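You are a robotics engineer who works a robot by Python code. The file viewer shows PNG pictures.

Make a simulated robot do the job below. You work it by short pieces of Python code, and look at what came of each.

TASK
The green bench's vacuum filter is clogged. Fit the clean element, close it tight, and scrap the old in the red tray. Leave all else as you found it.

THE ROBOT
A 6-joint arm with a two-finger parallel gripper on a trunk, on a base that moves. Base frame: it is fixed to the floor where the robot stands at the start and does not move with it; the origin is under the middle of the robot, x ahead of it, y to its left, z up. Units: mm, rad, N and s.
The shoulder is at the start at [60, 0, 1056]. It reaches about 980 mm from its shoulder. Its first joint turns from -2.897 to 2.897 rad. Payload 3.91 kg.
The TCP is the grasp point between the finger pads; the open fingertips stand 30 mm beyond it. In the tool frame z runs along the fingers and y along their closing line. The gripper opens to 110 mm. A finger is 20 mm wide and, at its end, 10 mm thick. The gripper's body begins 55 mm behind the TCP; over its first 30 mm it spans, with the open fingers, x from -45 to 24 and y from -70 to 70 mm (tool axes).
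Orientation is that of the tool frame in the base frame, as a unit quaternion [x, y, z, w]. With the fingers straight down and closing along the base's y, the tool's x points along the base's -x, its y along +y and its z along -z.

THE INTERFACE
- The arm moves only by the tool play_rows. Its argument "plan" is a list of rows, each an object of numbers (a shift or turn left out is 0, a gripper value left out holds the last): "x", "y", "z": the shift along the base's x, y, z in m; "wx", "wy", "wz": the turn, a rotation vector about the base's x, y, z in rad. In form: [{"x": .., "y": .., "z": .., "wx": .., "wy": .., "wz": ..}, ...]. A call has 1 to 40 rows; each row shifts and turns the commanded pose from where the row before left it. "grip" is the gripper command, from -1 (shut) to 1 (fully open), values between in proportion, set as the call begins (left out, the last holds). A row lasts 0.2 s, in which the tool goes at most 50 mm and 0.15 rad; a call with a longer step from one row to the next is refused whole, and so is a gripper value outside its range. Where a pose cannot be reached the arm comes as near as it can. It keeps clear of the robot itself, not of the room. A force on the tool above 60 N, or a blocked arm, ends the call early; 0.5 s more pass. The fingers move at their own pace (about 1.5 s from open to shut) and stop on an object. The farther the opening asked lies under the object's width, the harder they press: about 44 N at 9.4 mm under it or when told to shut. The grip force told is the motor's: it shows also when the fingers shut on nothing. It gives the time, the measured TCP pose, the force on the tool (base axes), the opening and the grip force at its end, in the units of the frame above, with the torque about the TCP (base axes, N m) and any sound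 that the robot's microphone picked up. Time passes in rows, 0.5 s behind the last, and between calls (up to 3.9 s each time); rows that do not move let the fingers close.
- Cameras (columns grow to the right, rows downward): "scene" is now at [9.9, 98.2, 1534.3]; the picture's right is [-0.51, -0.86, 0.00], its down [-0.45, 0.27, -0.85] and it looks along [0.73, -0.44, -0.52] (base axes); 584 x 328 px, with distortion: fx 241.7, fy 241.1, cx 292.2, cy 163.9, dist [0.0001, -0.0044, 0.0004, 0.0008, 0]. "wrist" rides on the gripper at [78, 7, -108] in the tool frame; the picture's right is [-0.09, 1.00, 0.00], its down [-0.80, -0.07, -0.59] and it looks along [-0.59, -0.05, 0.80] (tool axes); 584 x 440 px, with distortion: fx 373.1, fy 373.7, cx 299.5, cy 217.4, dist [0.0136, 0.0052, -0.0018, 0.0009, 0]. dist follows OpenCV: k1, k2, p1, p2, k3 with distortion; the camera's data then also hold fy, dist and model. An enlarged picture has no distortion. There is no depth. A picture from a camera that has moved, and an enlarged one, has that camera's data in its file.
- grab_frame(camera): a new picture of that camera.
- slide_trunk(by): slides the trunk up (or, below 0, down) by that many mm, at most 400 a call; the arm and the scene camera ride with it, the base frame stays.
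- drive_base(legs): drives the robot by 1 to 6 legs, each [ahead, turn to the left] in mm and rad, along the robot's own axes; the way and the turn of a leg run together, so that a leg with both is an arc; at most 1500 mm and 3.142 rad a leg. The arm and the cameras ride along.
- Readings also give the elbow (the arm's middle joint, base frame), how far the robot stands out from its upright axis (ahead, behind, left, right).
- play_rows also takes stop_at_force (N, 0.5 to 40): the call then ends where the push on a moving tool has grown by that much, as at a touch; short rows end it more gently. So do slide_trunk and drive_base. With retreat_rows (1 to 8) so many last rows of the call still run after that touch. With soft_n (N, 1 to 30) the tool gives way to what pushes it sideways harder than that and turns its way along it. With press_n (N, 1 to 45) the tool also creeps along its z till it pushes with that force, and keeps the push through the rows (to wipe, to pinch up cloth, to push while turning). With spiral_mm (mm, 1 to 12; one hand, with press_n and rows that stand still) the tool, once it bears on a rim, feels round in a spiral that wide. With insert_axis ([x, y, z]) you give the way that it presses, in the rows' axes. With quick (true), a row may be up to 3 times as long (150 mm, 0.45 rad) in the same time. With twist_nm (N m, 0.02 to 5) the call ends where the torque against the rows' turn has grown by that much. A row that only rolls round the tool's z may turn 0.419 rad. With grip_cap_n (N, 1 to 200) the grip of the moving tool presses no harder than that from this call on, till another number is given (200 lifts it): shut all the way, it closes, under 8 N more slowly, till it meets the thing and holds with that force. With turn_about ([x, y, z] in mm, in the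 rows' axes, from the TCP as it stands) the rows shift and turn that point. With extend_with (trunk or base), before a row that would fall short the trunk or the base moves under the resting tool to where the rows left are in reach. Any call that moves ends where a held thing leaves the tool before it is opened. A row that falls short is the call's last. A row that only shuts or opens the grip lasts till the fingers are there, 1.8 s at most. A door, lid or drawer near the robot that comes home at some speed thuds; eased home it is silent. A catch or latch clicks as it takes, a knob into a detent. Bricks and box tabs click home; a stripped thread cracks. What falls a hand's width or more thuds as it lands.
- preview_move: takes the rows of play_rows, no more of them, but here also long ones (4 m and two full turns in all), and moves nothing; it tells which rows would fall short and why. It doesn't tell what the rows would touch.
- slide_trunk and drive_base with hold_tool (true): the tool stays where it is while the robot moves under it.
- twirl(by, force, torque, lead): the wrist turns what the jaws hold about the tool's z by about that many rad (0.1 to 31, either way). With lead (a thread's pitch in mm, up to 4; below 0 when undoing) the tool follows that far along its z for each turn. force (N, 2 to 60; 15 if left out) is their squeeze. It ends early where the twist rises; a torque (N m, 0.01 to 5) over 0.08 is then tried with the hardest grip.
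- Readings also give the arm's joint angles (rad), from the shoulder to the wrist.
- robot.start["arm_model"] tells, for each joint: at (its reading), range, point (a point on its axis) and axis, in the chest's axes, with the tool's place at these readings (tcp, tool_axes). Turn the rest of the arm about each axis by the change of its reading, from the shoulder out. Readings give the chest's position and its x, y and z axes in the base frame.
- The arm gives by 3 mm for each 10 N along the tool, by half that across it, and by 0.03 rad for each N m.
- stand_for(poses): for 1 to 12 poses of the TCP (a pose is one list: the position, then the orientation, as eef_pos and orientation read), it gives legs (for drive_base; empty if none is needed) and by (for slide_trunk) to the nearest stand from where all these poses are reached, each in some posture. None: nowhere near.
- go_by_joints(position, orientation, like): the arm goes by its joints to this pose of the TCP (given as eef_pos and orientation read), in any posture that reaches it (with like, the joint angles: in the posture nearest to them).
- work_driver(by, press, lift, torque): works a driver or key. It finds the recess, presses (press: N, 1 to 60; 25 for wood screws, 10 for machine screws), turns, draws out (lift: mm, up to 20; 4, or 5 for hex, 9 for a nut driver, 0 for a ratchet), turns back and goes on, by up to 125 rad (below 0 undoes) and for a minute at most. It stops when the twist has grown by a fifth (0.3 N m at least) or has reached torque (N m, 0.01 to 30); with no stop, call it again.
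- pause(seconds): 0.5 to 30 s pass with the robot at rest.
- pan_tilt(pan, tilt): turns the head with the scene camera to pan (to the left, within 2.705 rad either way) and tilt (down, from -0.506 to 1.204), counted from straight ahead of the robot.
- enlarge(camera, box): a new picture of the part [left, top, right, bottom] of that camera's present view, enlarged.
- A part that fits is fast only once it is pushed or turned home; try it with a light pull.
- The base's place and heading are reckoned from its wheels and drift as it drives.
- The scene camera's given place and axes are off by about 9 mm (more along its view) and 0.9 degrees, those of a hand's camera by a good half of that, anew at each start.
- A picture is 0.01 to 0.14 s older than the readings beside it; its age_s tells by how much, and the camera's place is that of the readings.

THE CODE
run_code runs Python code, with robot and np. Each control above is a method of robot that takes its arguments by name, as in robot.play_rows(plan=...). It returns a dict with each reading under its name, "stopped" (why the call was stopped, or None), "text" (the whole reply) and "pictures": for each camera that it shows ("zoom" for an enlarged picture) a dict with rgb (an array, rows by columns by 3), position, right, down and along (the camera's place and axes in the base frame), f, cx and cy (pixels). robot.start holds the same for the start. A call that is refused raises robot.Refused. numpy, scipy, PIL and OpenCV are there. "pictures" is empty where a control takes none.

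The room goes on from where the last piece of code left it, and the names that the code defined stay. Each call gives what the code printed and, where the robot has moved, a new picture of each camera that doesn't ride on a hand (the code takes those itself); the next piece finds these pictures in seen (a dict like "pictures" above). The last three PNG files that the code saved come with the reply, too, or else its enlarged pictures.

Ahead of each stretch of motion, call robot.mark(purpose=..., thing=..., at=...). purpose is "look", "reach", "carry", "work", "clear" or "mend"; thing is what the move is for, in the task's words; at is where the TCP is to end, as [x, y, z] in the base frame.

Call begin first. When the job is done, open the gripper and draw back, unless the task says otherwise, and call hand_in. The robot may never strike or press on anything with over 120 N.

Request:
begin()

```text
The code runs in /workdir/runs/start0.
clock: 0.0
eef_pos: [139.0, -431.9, 1072.1]
orientation: [0.0, 1.0, 0.0, 0.0]
contact_force: [0.4, 0.8, -0.3]
wrist_torque: [0.03, 0.0, 0.01]
width: 110.2
finger_force: 0.2
joint angles: [1.389, 0.175, 0.0, 1.963, 0.0, 1.005, -1.389]
elbow: [79.4, -107.3, 1447.3]
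trunk travel left (down, up): [-481.0, 129.0]
robot x, y, heading: [1.3, 0.0, -0.002]
stands out: [260.0, 260.0, 263.0, 502.0]
chest position: [0.4, -0.1, 1056.0]
chest axes: [[1.0, 0.0001, 0.0], [-0.0001, 1.0, 0.0], [0.0, 0.0, 1.0]]
head pan, tilt: [-0.539, 0.546]
at 0 s; pictures: scene
```

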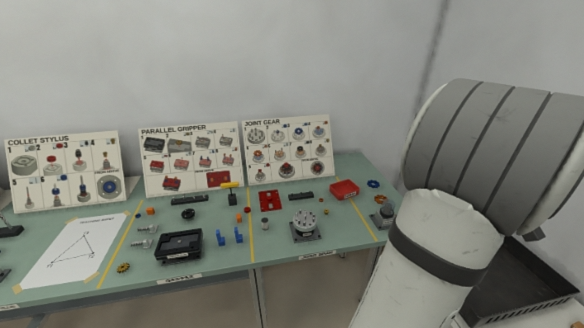

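```python
import pprint
s=robot.start
print({k:(v if k!='pictures' else list(v.keys())) for k,v in s.items()})
p=s['pictures']['scene']
print({k:v for k,v in p.items() if k!='rgb'})
print([m for m in dir(robot) if not m.startswith('_')])
r=robot.grab_frame(camera='wrist')
print(r['text'])
from PIL import Image
Image.fromarray(r['pictures']['wrist']['rgb']).save('w0.png')
```

```text
{'stopped': None, 'text': 'clock: 0.0\neef_pos: [139.0, -431.9, 1072.1]\norientation: [0.0, 1.0, 0.0, 0.0]\ncontact_force: [0.4, 0.8, -0.3]\nwrist_torque: [0.03, 0.0, 0.01]\nwidth: 110.2\nfinger_force: 0.2\njoint angles: [1.389, 0.175, 0.0, 1.963, 0.0, 1.005, -1.389]\nelbow: [79.4, -107.3, 1447.3]\ntrunk travel left (down, up): [-481.0, 129.0]\nrobot x, y, heading: [1.3, 0.0, -0.002]\nstands out: [260.0, 260.0, 263.0, 502.0]\nchest position: [0.4, -0.1, 1056.0]\nchest axes: [[1.0, 0.0001, 0.0], [-0.0001, 1.0, 0.0], [0.0, 0.0, 1.0]]\nhead pan, tilt: [-0.539, 0.546]', 'clock': 0.0, 'eef_pos': [139.0, -431.9, 1072.1], 'orientation': [0.0, 1.0, 0.0, 0.0], 'contact_force': [0.4, 0.8, -0.3], 'wrist_torque': [0.03, 0.0, 0.01], 'width': 110.2, 'finger_force': 0.2, 'joint angles': [1.389, 0.175, 0.0, 1.963, 0.0, 1.005, -1.389], 'elbow': [79.4, -107.3, 1447.3], 'trunk travel left (down, up)': [-481.0, 129.0], 'robot x, y, heading': [1.3, 0.0, -0.002], 'stands out': [260.0, 260.0, 263.0, 502.0], 'chest position': [0.4, -0.1, 1056.0], 'chest axes': [[1.0, 0.0001, 0.0], [-0.0001, 1.0, 0.0], [0.0, 0.0, 1.0]], 'head pan, tilt': [-0.539, 0.546], 'pictures': ['scene', 'wrist'], 'arm_model': {'at': [1.38998, 0.17418, 0.0, 1.96262, -0.00017, 1.00461, -1.38998], 'range': [[-2.86234, 2.86234], [-1.46608, 2.05949], [0.0, 0.0], [0.03491, 2.56563], [-2.86234, 2.86234], [-2.00713, 2.00713], [-3.00197, 3.00197]], 'point':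 [[60.0, 0.0, -159.8], [60.0, 0.0, 0.2], [63.8, -20.4, 118.3], [79.2, -104.8, 387.5], [100.8, -223.0, 355.9], [139.0, -431.9, 221.0], [139.0, -431.9, 151.0]], 'axis': [[0.0, 0.0, -1.0], [0.9837, 0.1798, 0.0], [0.0, 0.0, 0.0], [0.9837, 0.1798, 0.0], [0.1517, -0.8302, -0.5364], [0.9837, 0.1798, -0.0001], [-0.0001, -0.0001, -1.0]], 'slides': [False, False, False, False, False, False, False], 'tcp': [138.9, -432.0, 16.0], 'tool_axes': [[-1.0, 0.0, 0.0001], [0.0, 1.0, -0.0001], [-0.0001, -0.0001, -1.0]]}}
{'position': array([   9.9,   98.2, 1534.3]), 'right': array([-0.5136, -0.858 ,  0.    ]), 'down': array([-0.4454,  0.2666, -0.8547]), 'along': array([ 0.7334, -0.439 , -0.5191]), 'f': 241.7, 'cx': 292.2, 'cy': 163.9, 'fy': 241.1, 'dist': array([ 0.0001, -0.0044,  0.0004,  0.0008,  0.    ]), 'model': 'radial', 'age_s': 0.026}
['Refused', 'start']
taken
at 0 s; pictures: w0.png
```

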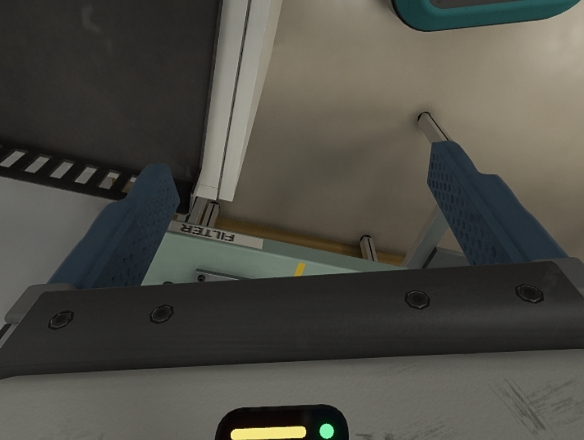

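```python
import cv2
def save(pic,name,scale=1):
    a=pic['rgb'] if isinstance(pic,dict) else pic
    im=Image.fromarray(a)
    if scale!=1: im=im.resize((int(im.width*scale),int(im.height*scale)),Image.LANCZOS)
    im.save(name)
def zoom(cam,box,name=None,scale=1):
    r=robot.enlarge(camera=cam,box=box)
    p=r['pictures']['zoom']
    if name: save(p,name,scale)
    return p
z1=zoom('scene',[300,150,420,250],'z1.png',1.5)
print({k:v for k,v in z1.items() if k!='rgb'}, z1['rgb'].shape)
z2=zoom('scene',[130,100,350,210],'z2.png',1.5)
z3=zoom('scene',[420,200,584,328],'z3.png',1.5)
```

```text
{'position': array([   9.9,   98.2, 1534.3]), 'right': array([-0.5136, -0.858 ,  0.    ]), 'down': array([-0.4454,  0.2666, -0.8547]), 'along': array([ 0.7334, -0.439 , -0.5191]), 'f': 789.3, 'cx': 70.7, 'cy': 45.5, 'age_s': 0.026} (327, 584, 3)
at 0 s; pictures: z1.png, z2.png, z3.png
```

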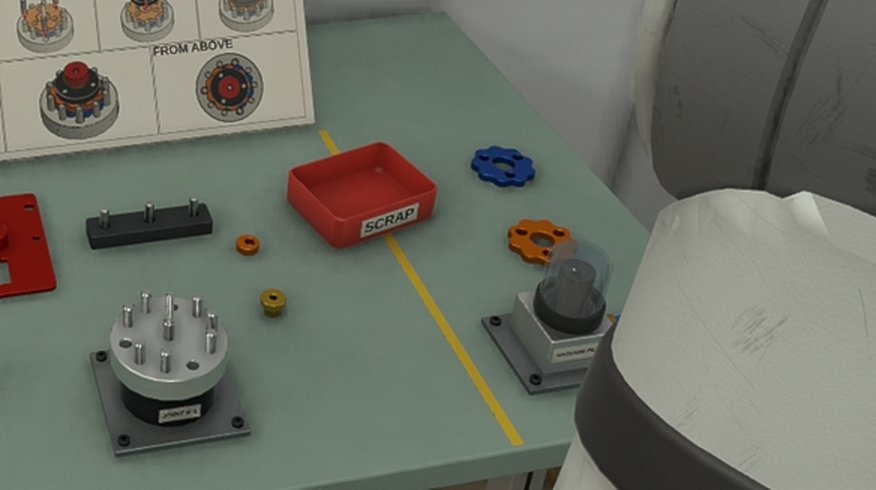

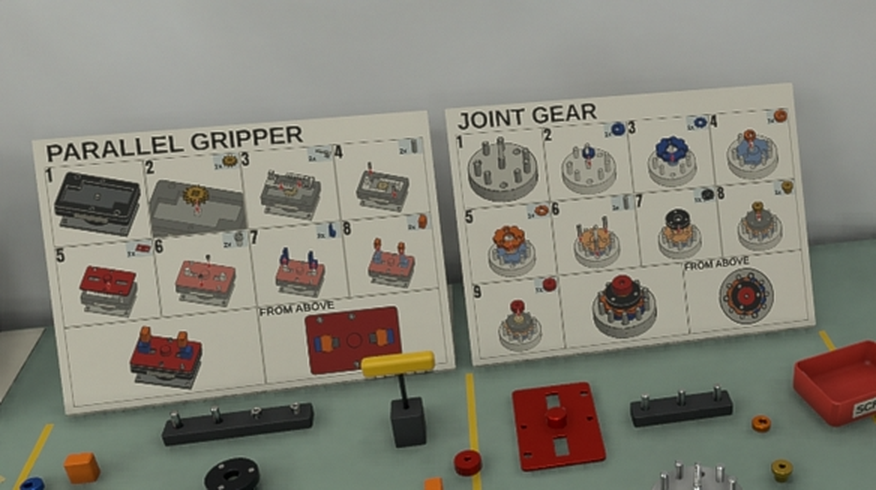

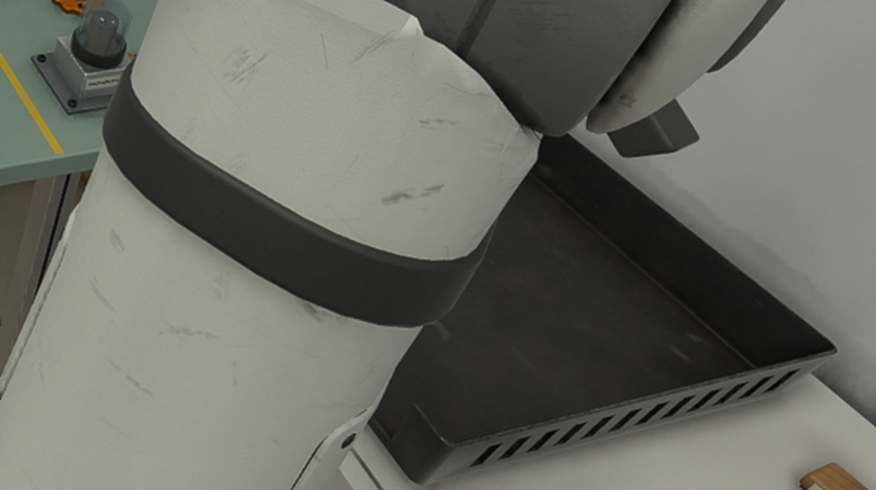

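```python
z1=zoom('scene',[355,190,415,240],'z1.png',2)
print({k:v for k,v in z1.items() if k!='rgb'}, z1['rgb'].shape)
z2=zoom('scene',[190,170,320,260],'z2.png',2)
z3=zoom('scene',[90,190,220,290],'z3.png',2)
```

```text
{'position': array([   9.9,   98.2, 1534.3]), 'right': array([-0.5136, -0.858 ,  0.    ]), 'down': array([-0.4454,  0.2666, -0.8547]), 'along': array([ 0.7334, -0.439 , -0.5191]), 'f': 1579.8, 'cx': -314.0, 'cy': -171.0, 'age_s': 0.026} (327, 584, 3)
at 0 s; pictures: z1.png, z2.png, z3.png
```

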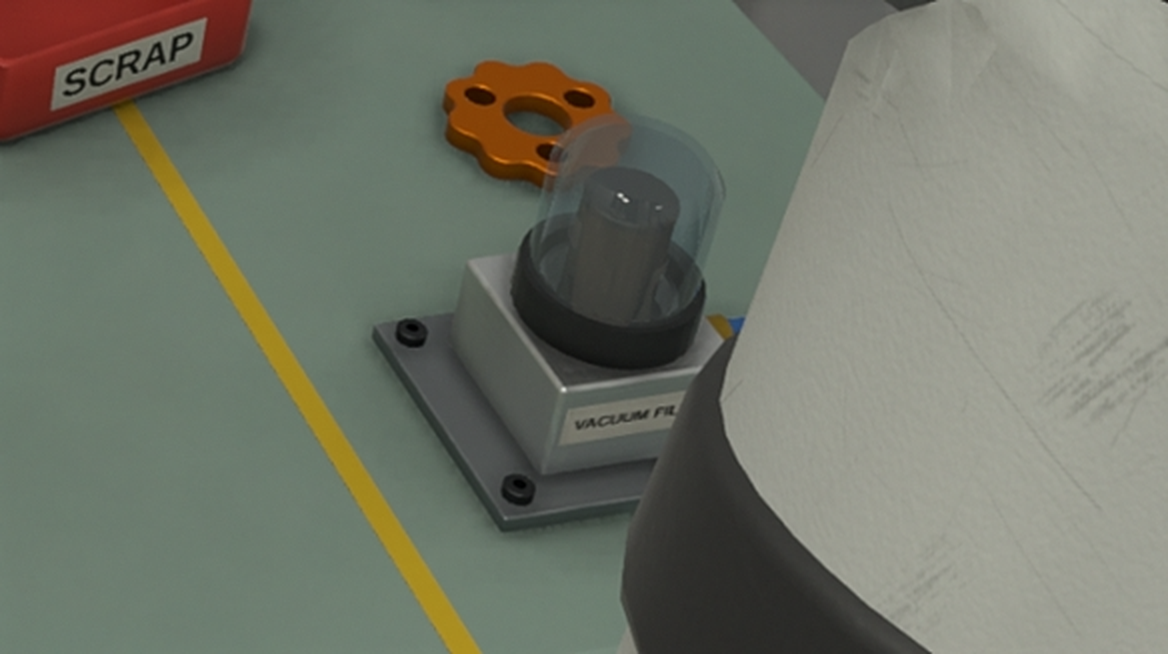

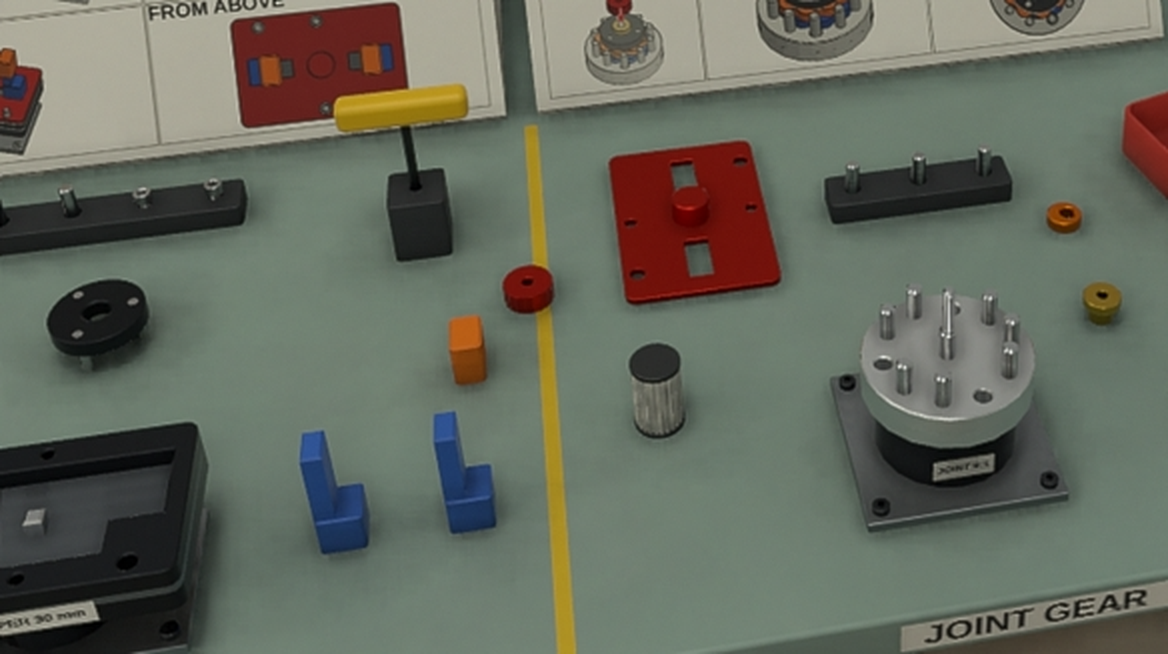

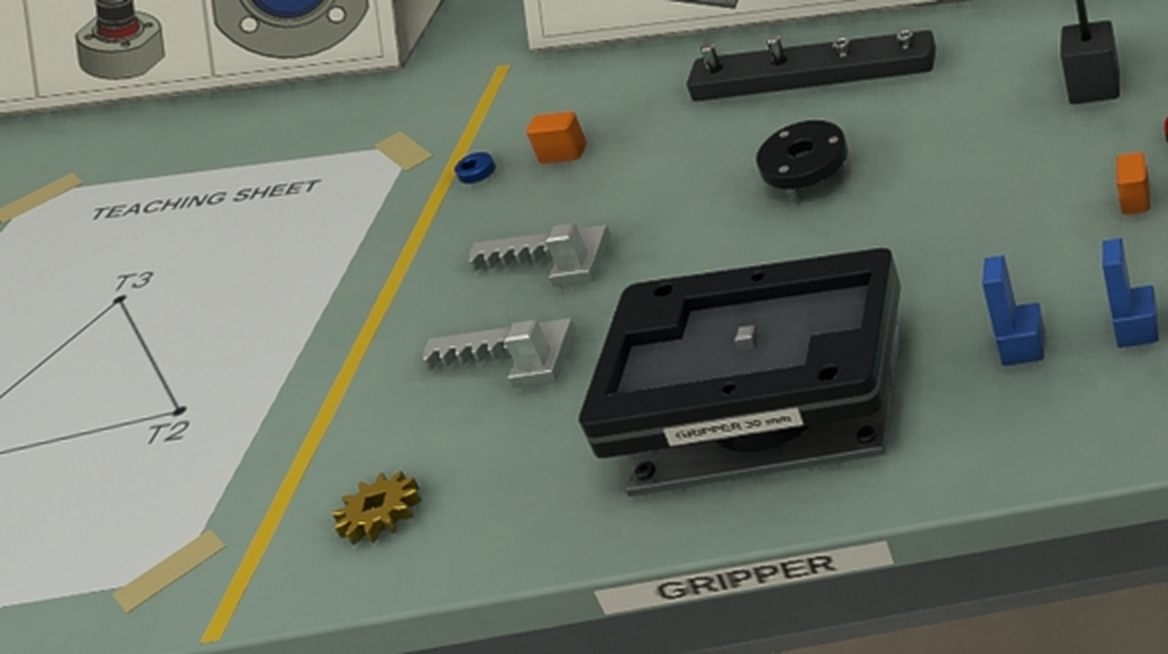

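```python
def ray(p,u,v):
    if 'dist' in p and p.get('dist') is not None:
        K=np.array([[p['f'],0,p['cx']],[0,p.get('fy',p['f']),p['cy']],[0,0,1.]])
        x,y=cv2.undistortPoints(np.array([[[u,v]]],float),K,np.array(p['dist'],float))[0,0]
    else:
        x=(u-p['cx'])/p['f']; y=(v-p['cy'])/p.get('fy',p['f'])
    d=np.array(p['along'])+x*np.array(p['right'])+y*np.array(p['down'])
    return np.array(p['position'],float), d/np.linalg.norm(d)
def onz(p,u,v,z):
    o,d=ray(p,u,v); return o+d*(z-o[2])/d[2]
def proj(p,P):
    q=np.array(P,float)-np.array(p['position'])
    c=np.array([q@p['right'],q@p['down'],q@p['along']])
    if 'dist' in p and p.get('dist') is not None:
        K=np.array([[p['f'],0,p['cx']],[0,p.get('fy',p['f']),p['cy']],[0,0,1.]])
        return cv2.projectPoints(c[None],np.zeros(3),np.zeros(3),K,np.array(p['dist'],float))[0][0,0]
    return np.array([p['cx']+p['f']*c[0]/c[2],p['cy']+p['f']*c[1]/c[2]])
def tri(rays):
    A=np.zeros((3,3));b=np.zeros(3)
    for o,d in rays:
        M=np.eye(3)-np.outer(d,d);A+=M;b+=M@o
    P=np.linalg.solve(A,b)
    return P,[float(np.linalg.norm((np.eye(3)-np.outer(d,d))@(P-o))) for o,d in rays]
zf0=z1
w0=robot.grab_frame(camera='wrist')['pictures']['wrist']
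zw=zoom('wrist',[150,190,330,300],'z1.png',2)
print({k:v for k,v in zw.items() if k!='rgb'}, zw['rgb'].shape)
ze=zoom('scene',[245,210,285,235],'z2.png',2)
print({k:v for k,v in ze.items() if k!='rgb'}, ze['rgb'].shape)
zy=zoom('scene',[340,205,410,255],'z3.png',2)
print({k:v for k,v in zy.items() if k!='rgb'}, zy['rgb'].shape)
```

```text
{'position': array([  60.9, -425.4, 1178.7]), 'right': array([ 8.820e-02,  9.961e-01, -6.000e-04]), 'down': array([ 0.8018, -0.0706,  0.5935]), 'along': array([ 0.5911, -0.0529, -0.8049]), 'f': 1211.6, 'cx': 484.9, 'cy': 131.6, 'age_s': 0.052} (443, 584, 3)
{'position': array([   9.9,   98.2, 1534.3]), 'right': array([-0.5136, -0.858 ,  0.    ]), 'down': array([-0.4454,  0.2666, -0.8547]), 'along': array([ 0.7334, -0.439 , -0.5191]), 'f': 3154.4, 'cx': 647.3, 'cy': -602.9, 'age_s': 0.026} (327, 584, 3)
{'position': array([   9.9,   98.2, 1534.3]), 'right': array([-0.5136, -0.858 ,  0.    ]), 'down': array([-0.4454,  0.2666, -0.8547]), 'along': array([ 0.7334, -0.439 , -0.5191]), 'f': 1577.2, 'cx': -247.9, 'cy': -268.5, 'age_s': 0.026} (327, 584, 3)
at 0 s; pictures: z1.png, z2.png, z3.png
```

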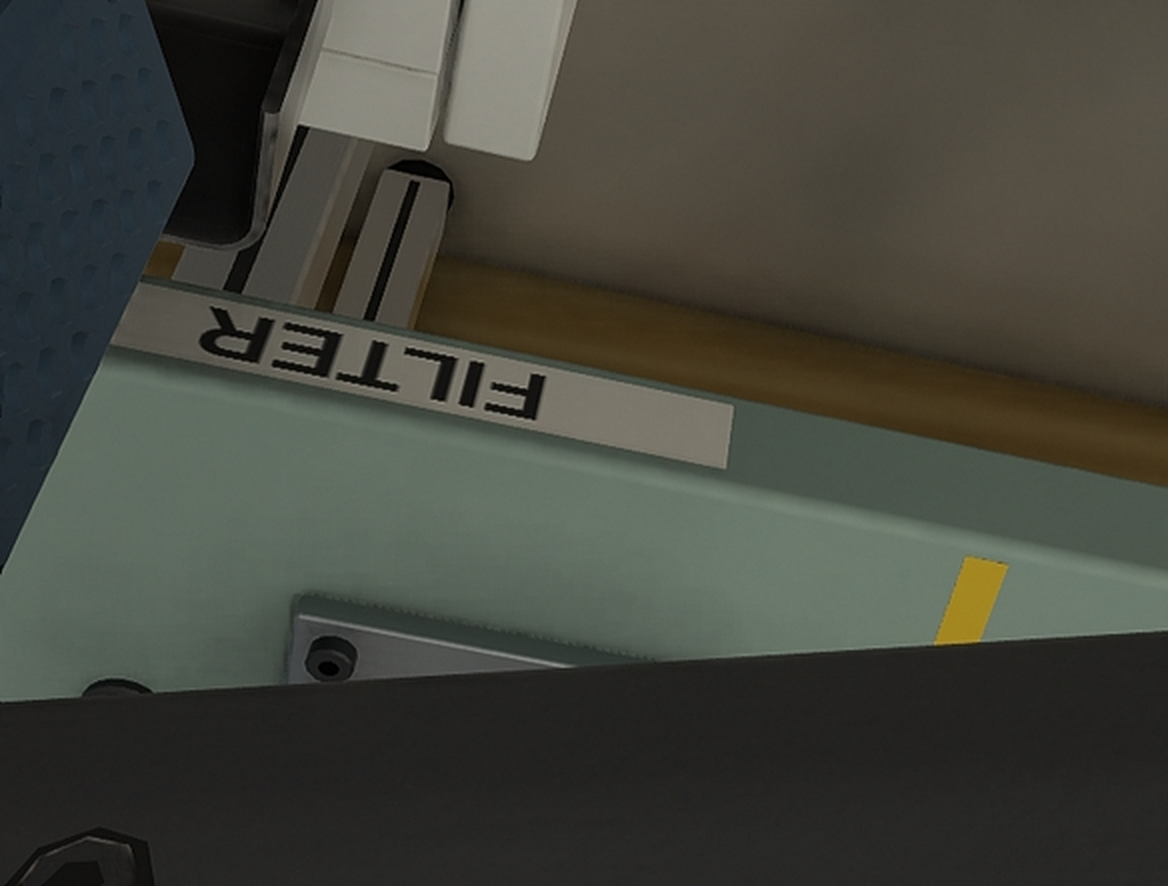

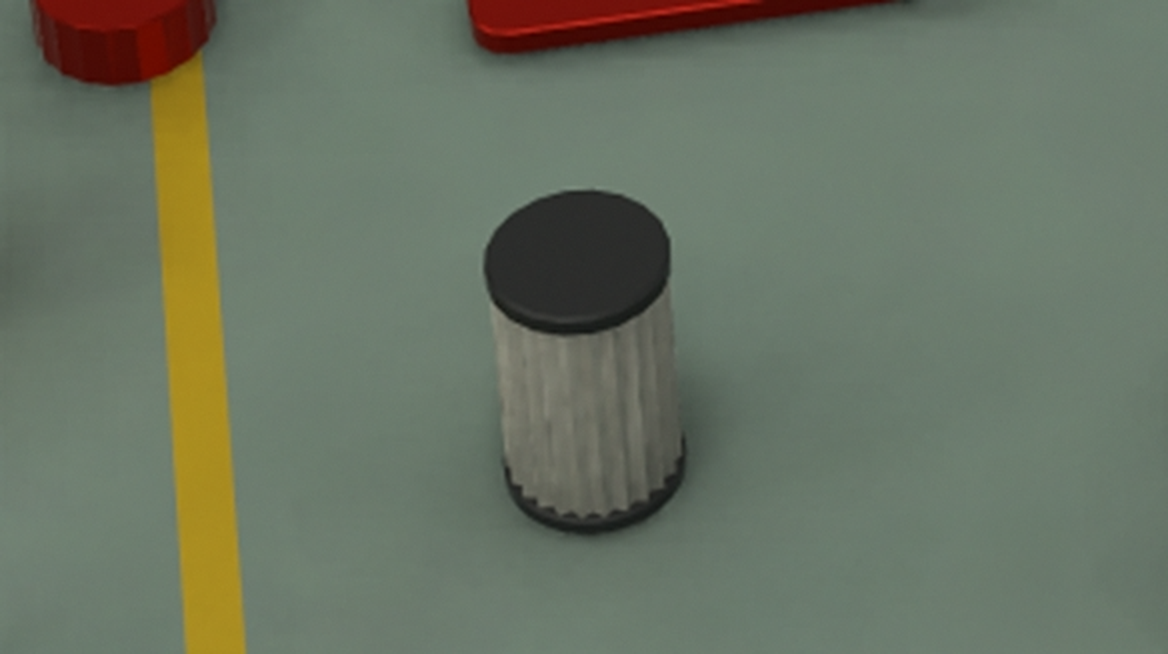

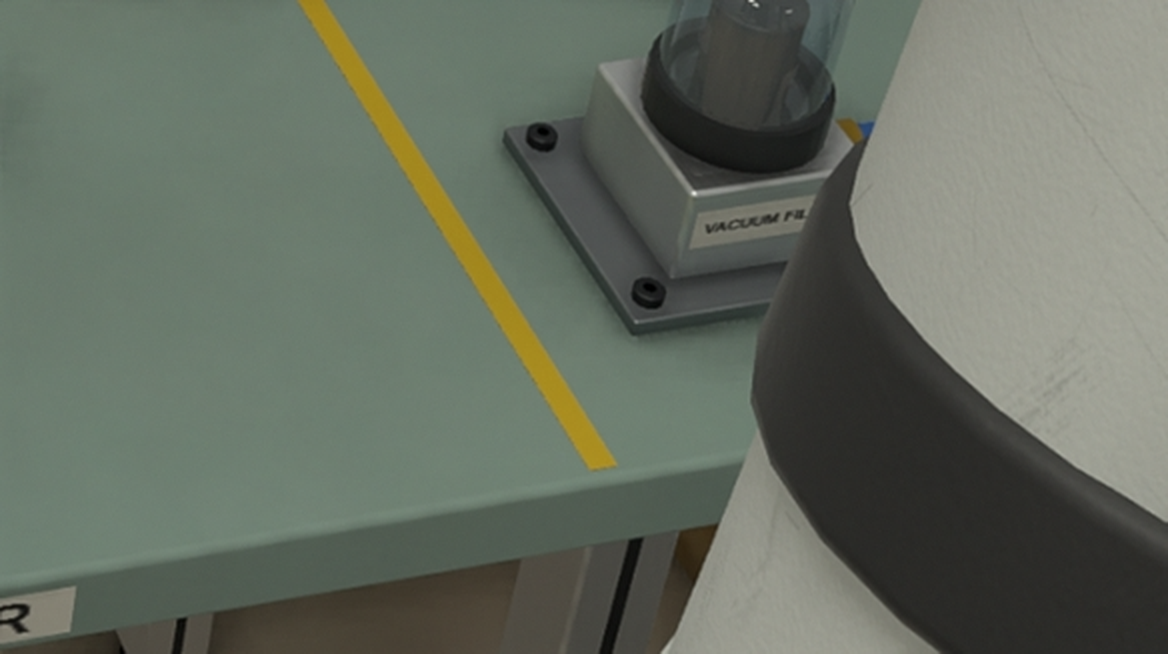

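```python
P,e=tri([ray(zw,986/2,561/2),ray(zy,604/2,467/2)]);print(P,e)
zb=P[2]
S=robot.start['pictures']['scene']
print('plate FL',onz(zy,634/2,335/2,zb),'BL',onz(zy,503/2,140/2,zb))
print('plate FR (wrist)',onz(zw,297/2,597/2,zb), 'grommet', onz(zw,117/2,695/2,zb))
print('elem bottom',onz(ze,595/2,465/2,zb))
for n,(u,v) in dict(edgeL=(0,305),edgeM=(250,263),edgeR=(380,241),backR=(361,151),tray=(345,194),orange=(380,199),blue=(373,184),joint=(305,233),rightedge=(402,197)).items():
    print(n,onz(S,u,v,zb).round())
# white cabinet edge seen from wrist
for z in (700,750,800,850,900):
    print(z,onz(w0,222,198,z).round(),onz(w0,258,0,z).round(),onz(w0,200,198,z).round(), onz(S,514,236,z).round(), onz(S,578,291,z).round())
```

```text
[ 354.93970484 -449.35687298  869.26499884] [1.7630495783386766, 1.7630495783387932]
plate FL [ 385.23465324 -493.96851076  869.26499884] BL [ 459.71777067 -520.37513815  869.26499884]
plate FR (wrist) [ 350.6824522  -570.57434738  869.26499884] grommet [ 372.10815378 -609.59155922  869.26499884]
elem bottom [ 609.75740547 -145.57025121  869.26499884]
edgeL [723. 600. 869.]
edgeM [499. -39. 869.]
edgeR [ 350. -460.  869.]
backR [ 868. -882.  869.]
tray [ 611. -532.  869.]
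orange [ 508. -637.  869.]
blue [ 601. -694.  869.]
joint [ 514. -257.  869.]
rightedge [ 469. -729.  869.]
700 [ 365. -572.  700.] [ 110. -477.  700.] [ 362. -606.  700.] [  148. -1137.   700.] [  -90. -1034.   700.]
750 [ 333. -557.  750.] [ 105. -471.  750.] [ 331. -587.  750.] [  140. -1063.   750.] [ -84. -966.  750.]
800 [ 302. -541.  800.] [ 100. -466.  800.] [ 299. -568.  800.] [ 131. -989.  800.] [ -78. -898.  800.]
850 [ 270. -526.  850.] [  95. -460.  850.] [ 268. -549.  850.] [ 123. -915.  850.] [ -72. -830.  850.]
900 [ 238. -511.  900.] [  90. -455.  900.] [ 236. -530.  900.] [ 115. -841.  900.] [ -66. -762.  900.]
at 0 s; pictures: none, as the robot has not moved
```

```python
def height_at(p,u,v,xy):
    o,d=ray(p,u,v); t=((np.array(xy)-o[:2])@d[:2])/(d[:2]@d[:2]); return o+t*d
FL=onz(zf0,503/2,530/2,zb);print(FL, height_at(zf0,503/2,521/2,FL[:2]))
zp=zb+5
B=onz(zf0,545/2,473/2,zp);print('block FL',B, height_at(zf0,563/2,389/2,B[:2]))
zt=height_at(zf0,563/2,389/2,B[:2])[2]
print('block BL',onz(zf0,470/2,263/2,zt))
def circ(p,c,r,n=72):
    return np.array([proj(p,[c[0]+r*np.cos(a),c[1]+r*np.sin(a),c[2]]) for a in np.linspace(0,2*np.pi,n)])
def overlay(p,circles,name,scale=2,pts=()):
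    im=np.array(Image.fromarray(p['rgb']).resize((p['rgb'].shape[1]*scale,p['rgb'].shape[0]*scale),Image.LANCZOS))
    for c,r in circles:
        q=((circ(p,c,r)+0.5)*scale-0.5)*16
        cv2.polylines(im,[q.astype(np.int32)],True,(255,255,0),1,cv2.LINE_AA,4)
    for P in pts:
        q=((proj(p,P)+0.5)*scale-0.5)
        cv2.drawMarker(im,(int(round(q[0])),int(round(q[1]))),(255,0,255),cv2.MARKER_CROSS,12,1)
    Image.fromarray(im).save(name)
print('ring front',onz(zf0,625/2,366/2,zt), 'ring centre', onz(zf0,605/2,298/2,zt))
c=onz(zf0,605/2,298/2,zt)
overlay(zf0,[((c[0],c[1],zt),25),((c[0],c[1],zt+14),25),((c[0],c[1],zt+52),22),((c[0],c[1],zt+43),12.5)],'z1.png')
ce=onz(ze,595/2,462/2,zb);print(ce,height_at(ze,578/2,256/2,ce[:2]))
overlay(ze,[((ce[0],ce[1],zb),13),((ce[0],ce[1],zb+40),13)],'z2.png')
zz=zoom('scene',[0,180,130,328],'z3.png',2)
```

```text
[ 385.70131969 -494.22188453  869.26499884] [ 386.19455143 -493.90842773  872.50751957]
block FL [ 391.73002064 -516.49732273  874.26499884] [ 392.66278063 -515.91595727  906.07243141]
block BL [ 442.02401106 -533.11842203  906.07243141]
ring front [ 389.97059564 -537.89263779  906.07243141] ring centre [ 411.72027914 -555.07388611  906.07243141]
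[ 610.27368735 -145.81639079  869.26499884] [ 610.29812728 -145.75624193  908.95833278]
at 0 s; pictures: z1.png, z2.png, z3.png
```

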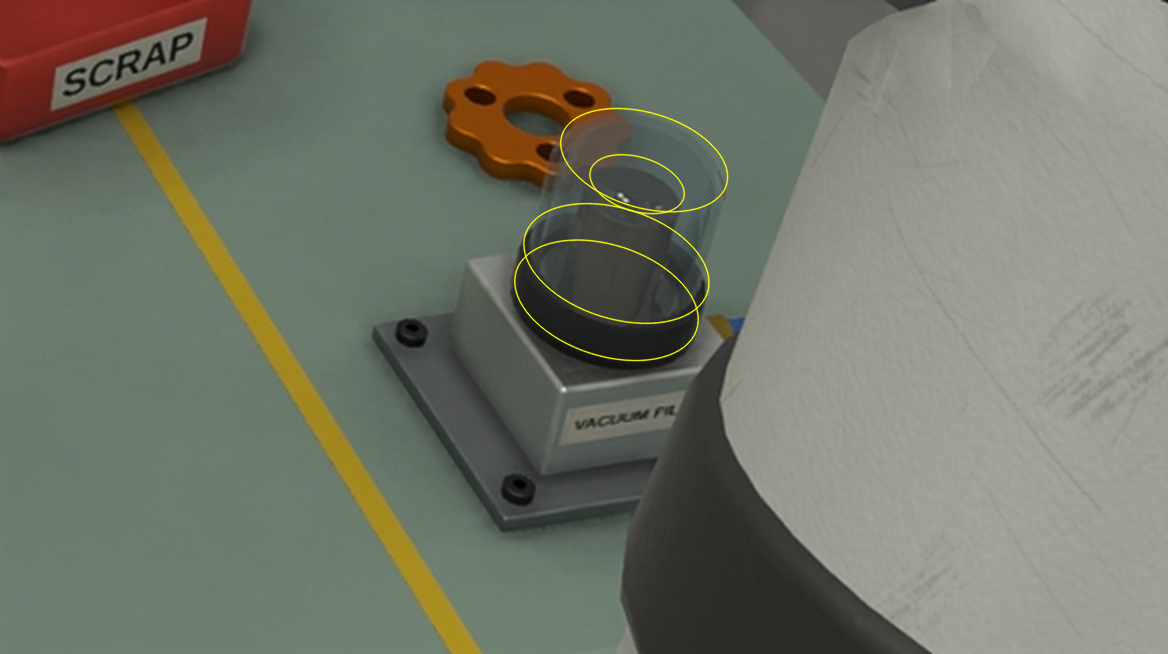

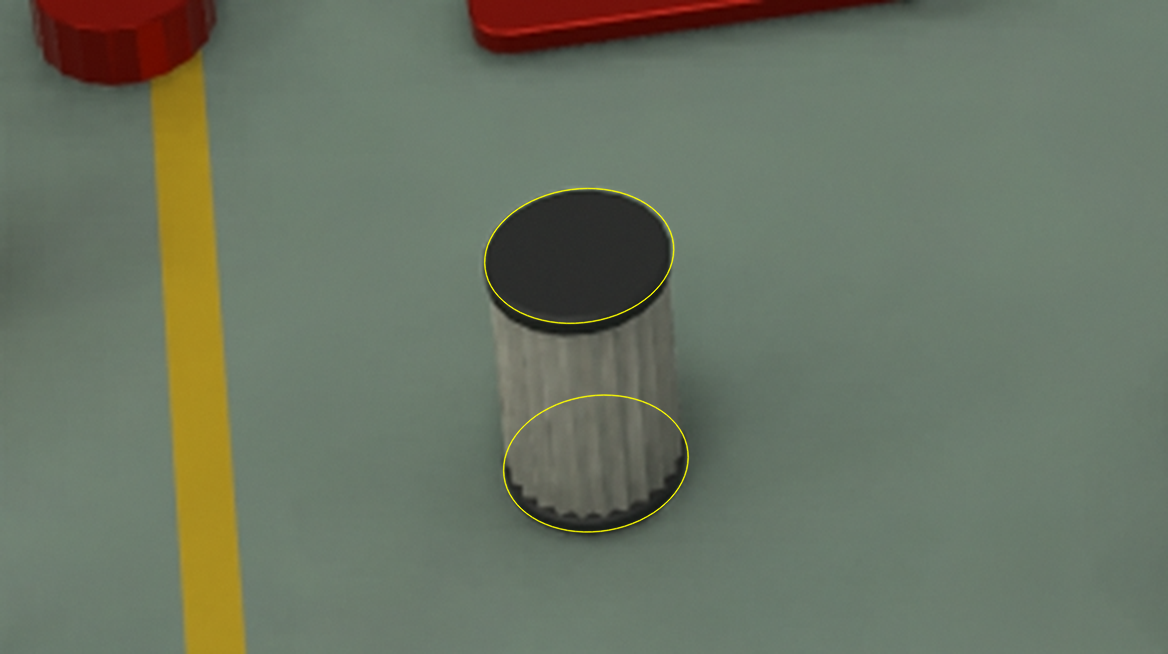

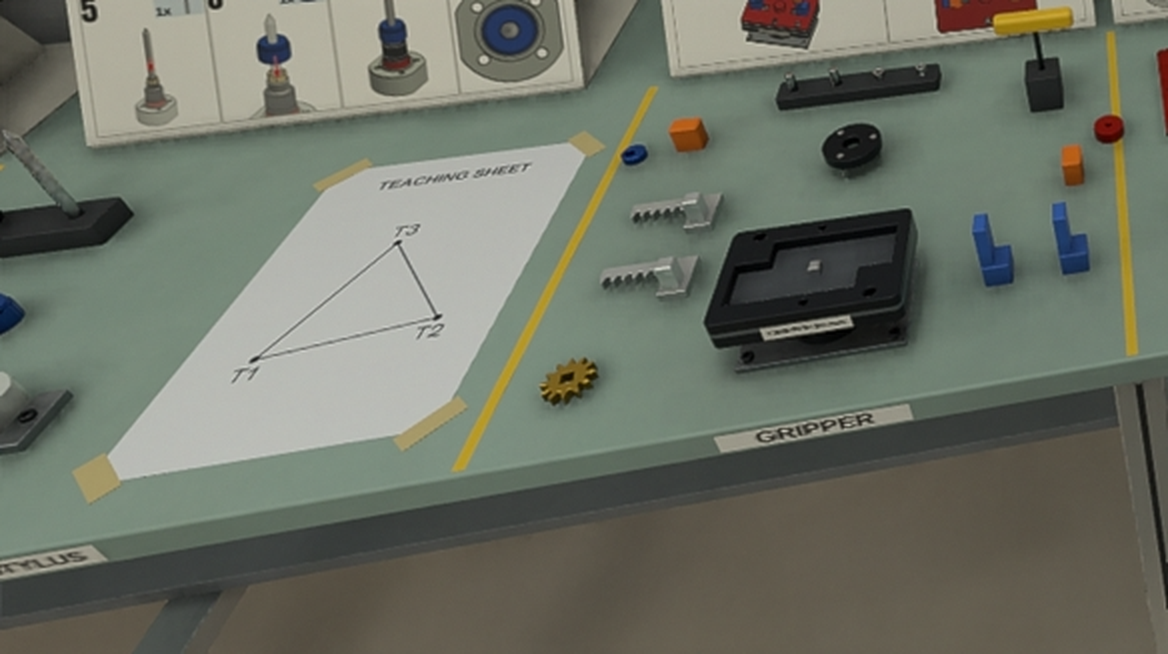

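```python
from scipy.spatial.transform import Rotation as Rot
from scipy.interpolate import CubicSpline
R0=Rot.from_quat([0,1,0,0])
last=robot.start
def Ryaw(y): return Rot.from_rotvec([0,0,y])*R0
def cur():
    return np.array(last['eef_pos'],float), Rot.from_quat(last['orientation'])
def yaw_now():
    q=last['joint angles']; return -(q[0]+q[6])
def show(r):
    print({k:r.get(k) for k in ['stopped','clock','eef_pos','orientation','contact_force','wrist_torque','width','finger_force','joint angles']})
    known=('clock','eef_pos','orientation','contact_force','wrist_torque','width','finger_force','joint angles','elbow','trunk travel','robot x','stands out','chest','head pan')
    ex=[l for l in r['text'].split('\n') if not l.startswith(known)]
    if ex: print('   ',ex)
def do(r):
    global last
    if 'eef_pos' in r: last=r
    show(r); return r
def rounded(pts,rad):
    # polyline with rounded corners, densely sampled
    pts=[np.array(p,float) for p in pts]; out=[pts[0]]
    for i in range(1,len(pts)-1):
        a,b,c=pts[i-1],pts[i],pts[i+1]
        la,lc=np.linalg.norm(b-a),np.linalg.norm(c-b)
        ra=min(rad,la*(0.95 if i==1 else 0.5)); rc=min(rad,lc*(0.95 if i==len(pts)-2 else 0.5))
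        p0=b+(a-b)/la*ra; p2=b+(c-b)/lc*rc
        for t in np.linspace(0,1,15): out.append((1-t)**2*p0+2*t*(1-t)*b+t*t*p2)
    out.append(pts[-1]); return np.array(out)
def path_rows(pts,dyaw=0.0,step=36,astep=0.13,rad=30,level=True,nmin=2,turn=(0,1)):
    p,R=cur(); P=rounded([p]+list(pts),rad)
    s=np.r_[0,np.cumsum(np.linalg.norm(np.diff(P,axis=0),axis=1))]; L=s[-1]
    zt=R.apply([0,0,1]); tilt=np.cross(zt,[0,0,-1]) if level else np.zeros(3)
    for n in range(nmin,41):
        k=np.arange(n)+0.5; m=min(3,n/2)
        w=np.minimum(1,np.minimum(k,n-k)/m+0.1); u=np.r_[0,np.cumsum(w)]/w.sum()
        a=np.clip((u-turn[0])/(turn[1]-turn[0]),0,1)
        if np.diff(u).max()*L<=step and np.diff(a).max()*abs(dyaw)<=astep: break
    Q=np.array([np.interp(u*L,s,P[:,i]) for i in range(3)]).T
    Rs=[Rot.from_rotvec([0,0,dyaw*ai])*Rot.from_rotvec(tilt*ui)*R for ai,ui in zip(a,u)]
    rows=[]
    for i in range(n):
        d=(Q[i+1]-Q[i])/1000; w=(Rs[i+1]*Rs[i].inv()).as_rotvec()
        rows.append(dict(x=float(d[0]),y=float(d[1]),z=float(d[2]),wx=float(w[0]),wy=float(w[1]),wz=float(w[2])))
    return rows
def gw(w): return float(np.clip(w/55-1,-1,1))
views=[]
def snap(name=None,scale=2):
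    p=robot.grab_frame(camera='wrist')['pictures']['wrist']; p=dict(p); p['tcp'],p['R']=cur(); p['width']=last['width']
    views.append(p)
    if name: save(p,name,scale)
    return p
def wzoom(box,name=None,scale=2):
    p=dict(zoom('wrist',[int(round(b)) for b in box],name,scale)); p['tcp'],p['R']=cur(); p['width']=last['width']; return p
rows=path_rows([(350,-528,1045)],dyaw=-0.34)
print(len(rows), robot.preview_move(plan=rows)['text'])
robot.mark(purpose='reach',thing='vacuum filter bowl',at=[409,-552,955])
r=do(robot.play_rows(plan=rows))
print(r['pictures'].keys())
v1=snap('w1.png')
```

```text
9 every row is in reach
{'stopped': None, 'clock': 2.3, 'eef_pos': [348.7, -527.0, 1045.6], 'orientation': [0.168, 0.986, -0.001, 0.0], 'contact_force': [0.3, -0.2, 1.6], 'wrist_torque': [0.0, 0.02, -0.01], 'width': 110.2, 'finger_force': 0.1, 'joint angles': [1.07, 0.576, 0.0, 1.428, -0.002, 1.136, -0.731]}
    ["joints allow a turn about the tool's z of: [3.665, -2.269]"]
dict_keys([])
at 2 s; pictures: scene, w1.png
```

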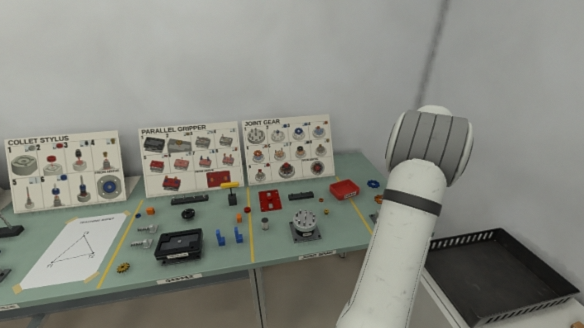

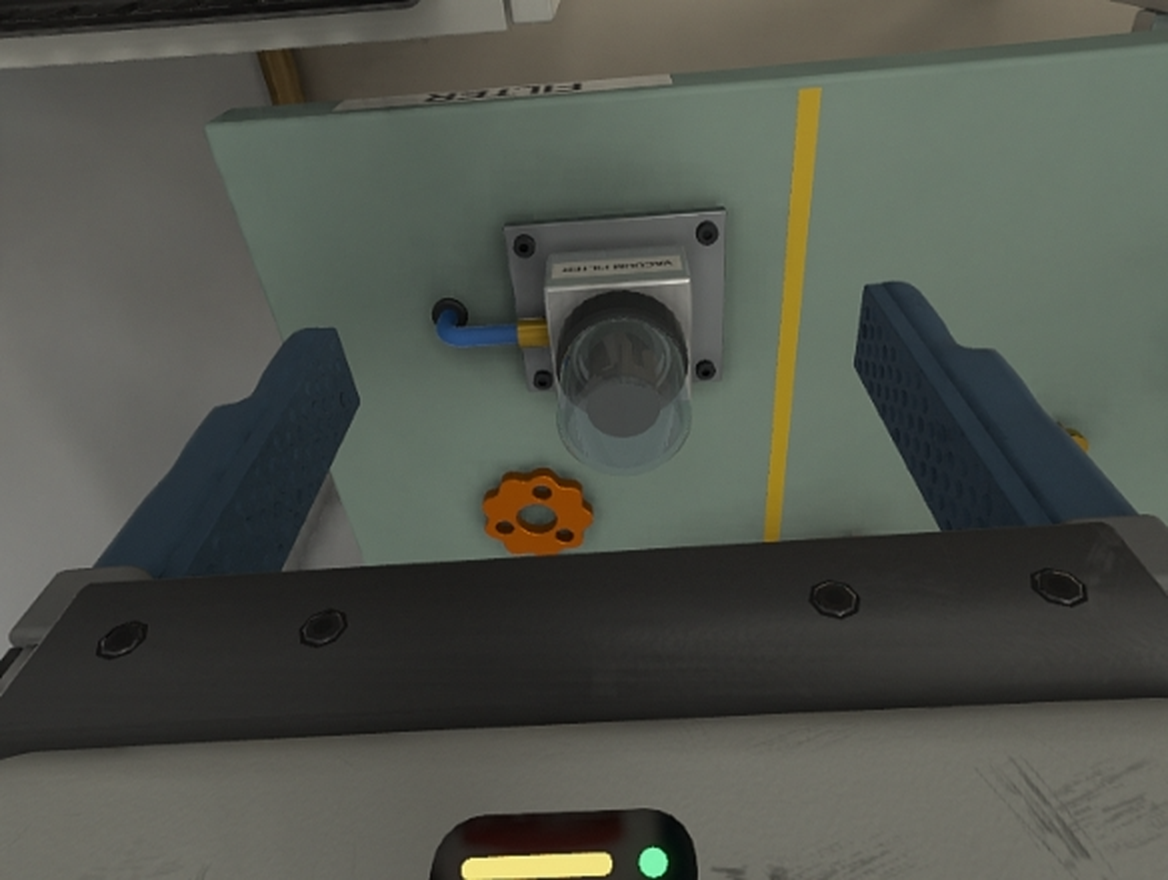

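```python
a1=wzoom([210,95,400,240],'z1.png',2)
print({k:v for k,v in a1.items() if k!='rgb'})
a1b=wzoom([265,135,365,240],'z2.png',2)
a1c=wzoom([90,20,430,275],'z3.png',2)
```

```text
{'position': array([ 277.3, -494.2, 1152.8]), 'right': array([ 0.412 ,  0.9112, -0.001 ]), 'down': array([ 0.7332, -0.3309,  0.594 ]), 'along': array([ 0.541 , -0.2455, -0.8044]), 'f': 1143.9, 'cx': 275.3, 'cy': 373.3, 'age_s': 0.026, 'tcp': array([ 348.7, -527. , 1045.6]), 'R': Rotation.from_matrix(array([[-9.43575755e-01,  3.31156583e-01, -3.35858604e-04],
                            [ 3.31156583e-01,  9.43573755e-01, -1.97117014e-03],
                            [-3.35858604e-04, -1.97117014e-03, -9.99998001e-01]])), 'width': 110.2}
at 2 s; pictures: z1.png, z2.png, z3.png
```

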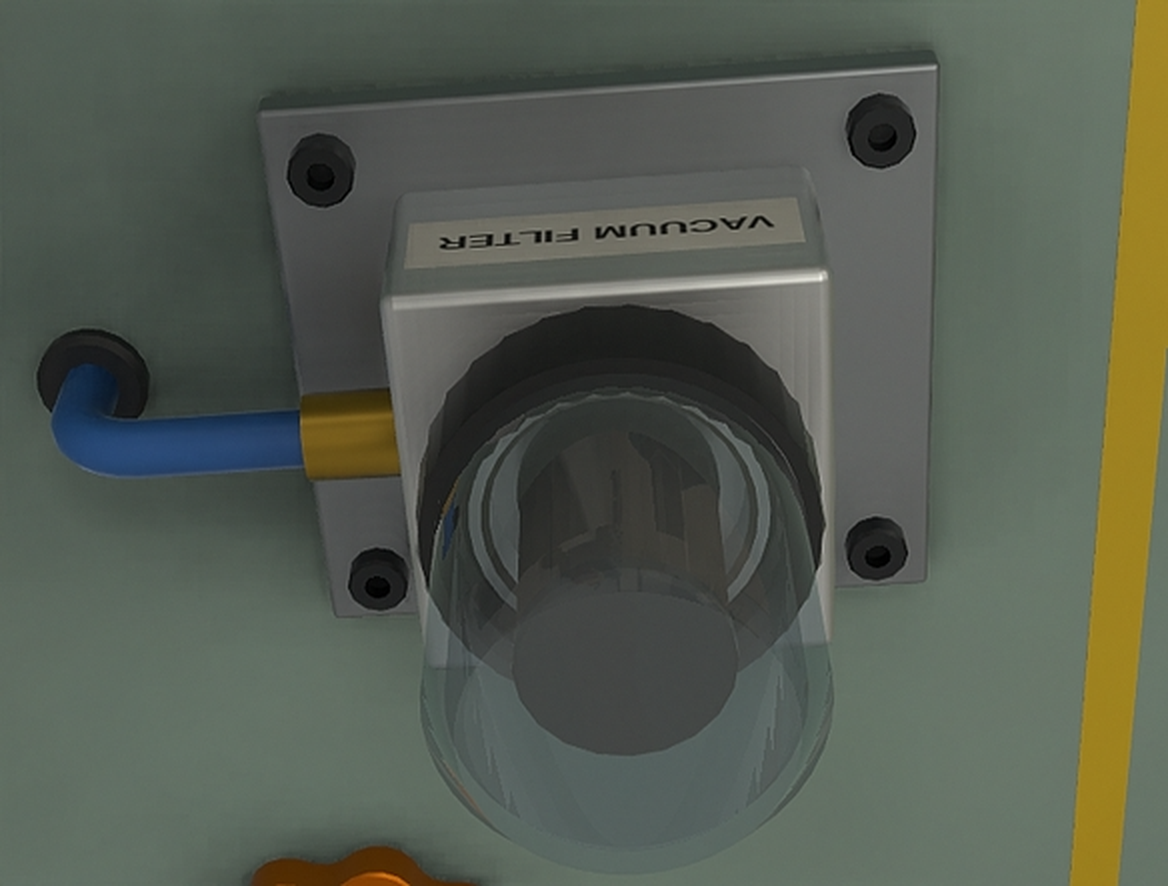

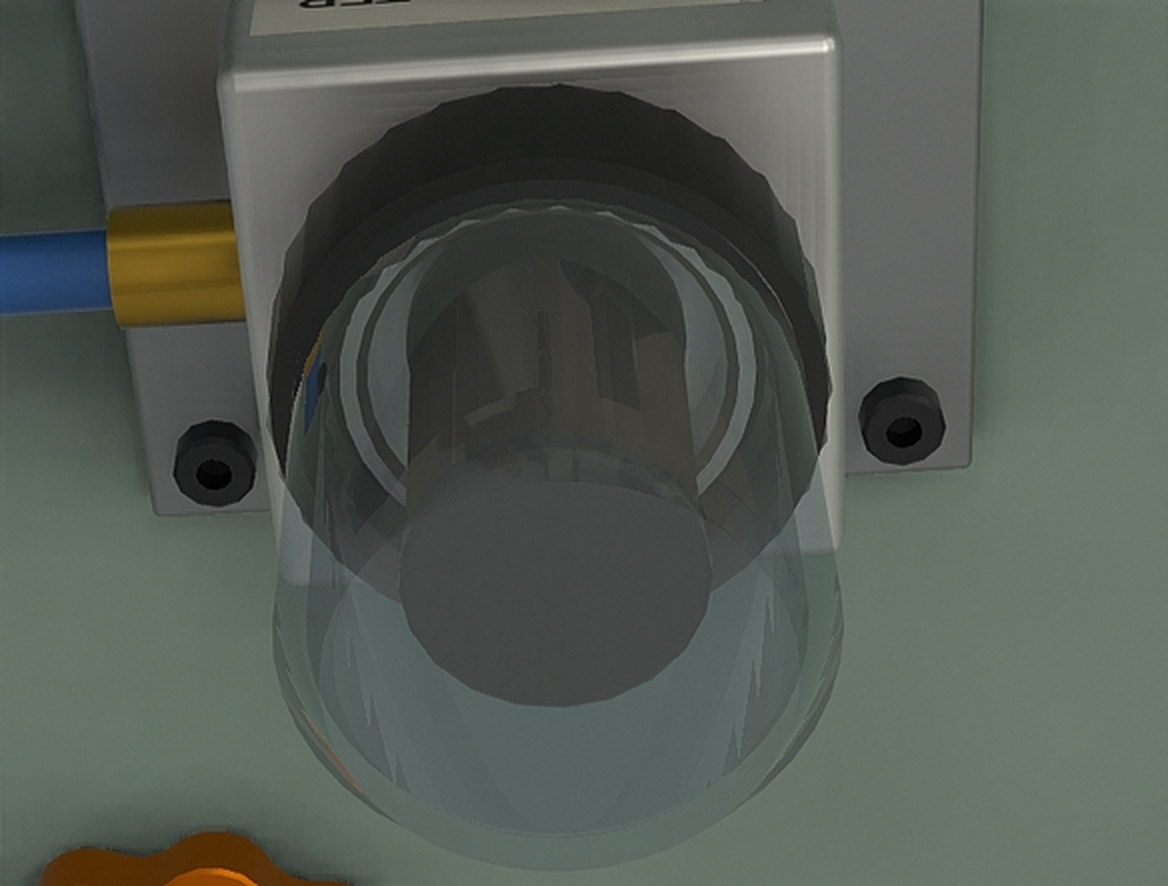

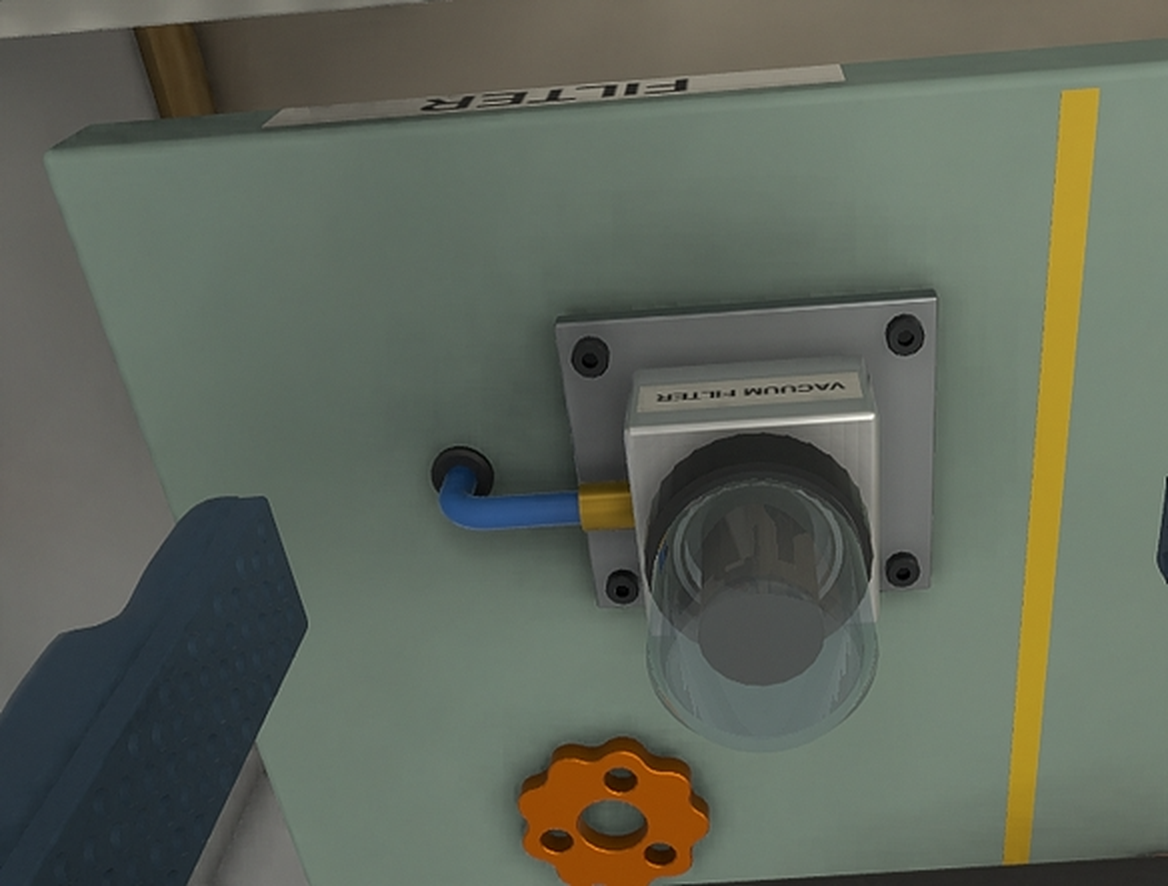

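```python
def h(u,v): return ((u+0.5)/2-0.5,(v+0.5)/2-0.5)
print(tri([ray(zw,*h(965,557)),ray(a1c,*h(1061,91))]))
print(tri([ray(zw,*h(1008,565)),ray(a1c,*h(1100,89))]))
print(tri([ray(zw,*h(329,666)),ray(a1,*h(321,176))]))
for z in (872,876,880):
    Ps=np.array([onz(a1,*h(*q),z) for q in [(321,176),(881,137),(877,553),(378,585)]])
    print(z,Ps.mean(0),[np.linalg.norm(Ps[i]-Ps[(i+1)%4]).round(2) for i in range(4)], np.arctan2(*(Ps[2]-Ps[1])[1::-1]))
    c=Ps.mean(0)
    print('  elem top',height_at(a1,*h(625,672),c[:2]))
```

```text
(array([ 363.65660099, -453.38640724,  856.10054866]), [0.014011414479177439, 0.014011414479234511])
(array([ 366.7979481 , -445.70024559,  855.65852482]), [0.11661231769668252, 0.11661231769675605])
(array([ 373.22780705, -571.51356652,  864.01318076]), [0.14701253817528692, 0.14701253817532])
872 [ 412.25241861 -546.17373827  872.        ] [np.float64(71.89), np.float64(62.21), np.float64(72.1), np.float64(62.42)] -0.34842470185479585
  elem top [ 412.16718497 -546.39397866  943.23215917]
876 [ 410.33001949 -545.43337162  876.        ] [np.float64(70.87), np.float64(61.32), np.float64(71.07), np.float64(61.53)] -0.34842470185479457
  elem top [ 410.24599999 -545.65047469  946.21745605]
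880 [ 408.40762036 -544.69300498  880.        ] [np.float64(69.84), np.float64(60.43), np.float64(70.04), np.float64(60.64)] -0.3484247018547954
  elem top [ 408.32481502 -544.90697072  949.20275292]
at 2 s; pictures: none, as the robot has not moved
```

```python
rows=path_rows([(413,-546.5,1012)],dyaw=-1.57,astep=0.145)
print(len(rows), robot.preview_move(plan=rows)['text'])
robot.mark(purpose='reach',thing='vacuum filter bowl',at=[413,-546,950])
r=do(robot.play_rows(plan=rows,grip=gw(80)))
v2=snap('w1.png')
```

```text
14 every row is in reach
{'stopped': None, 'clock': 5.6, 'eef_pos': [413.7, -547.8, 1011.4], 'orientation': [0.817, 0.577, 0.0, 0.003], 'contact_force': [-0.3, -0.4, -0.8], 'wrist_torque': [0.03, -0.01, 0.01], 'width': 80.1, 'finger_force': 0.1, 'joint angles': [0.997, 0.735, 0.0, 1.243, 0.0, 1.161, 0.916]}
    ["joints allow a turn about the tool's z of: [2.094, -3.84]"]
at 6 s; pictures: scene, w1.png
```

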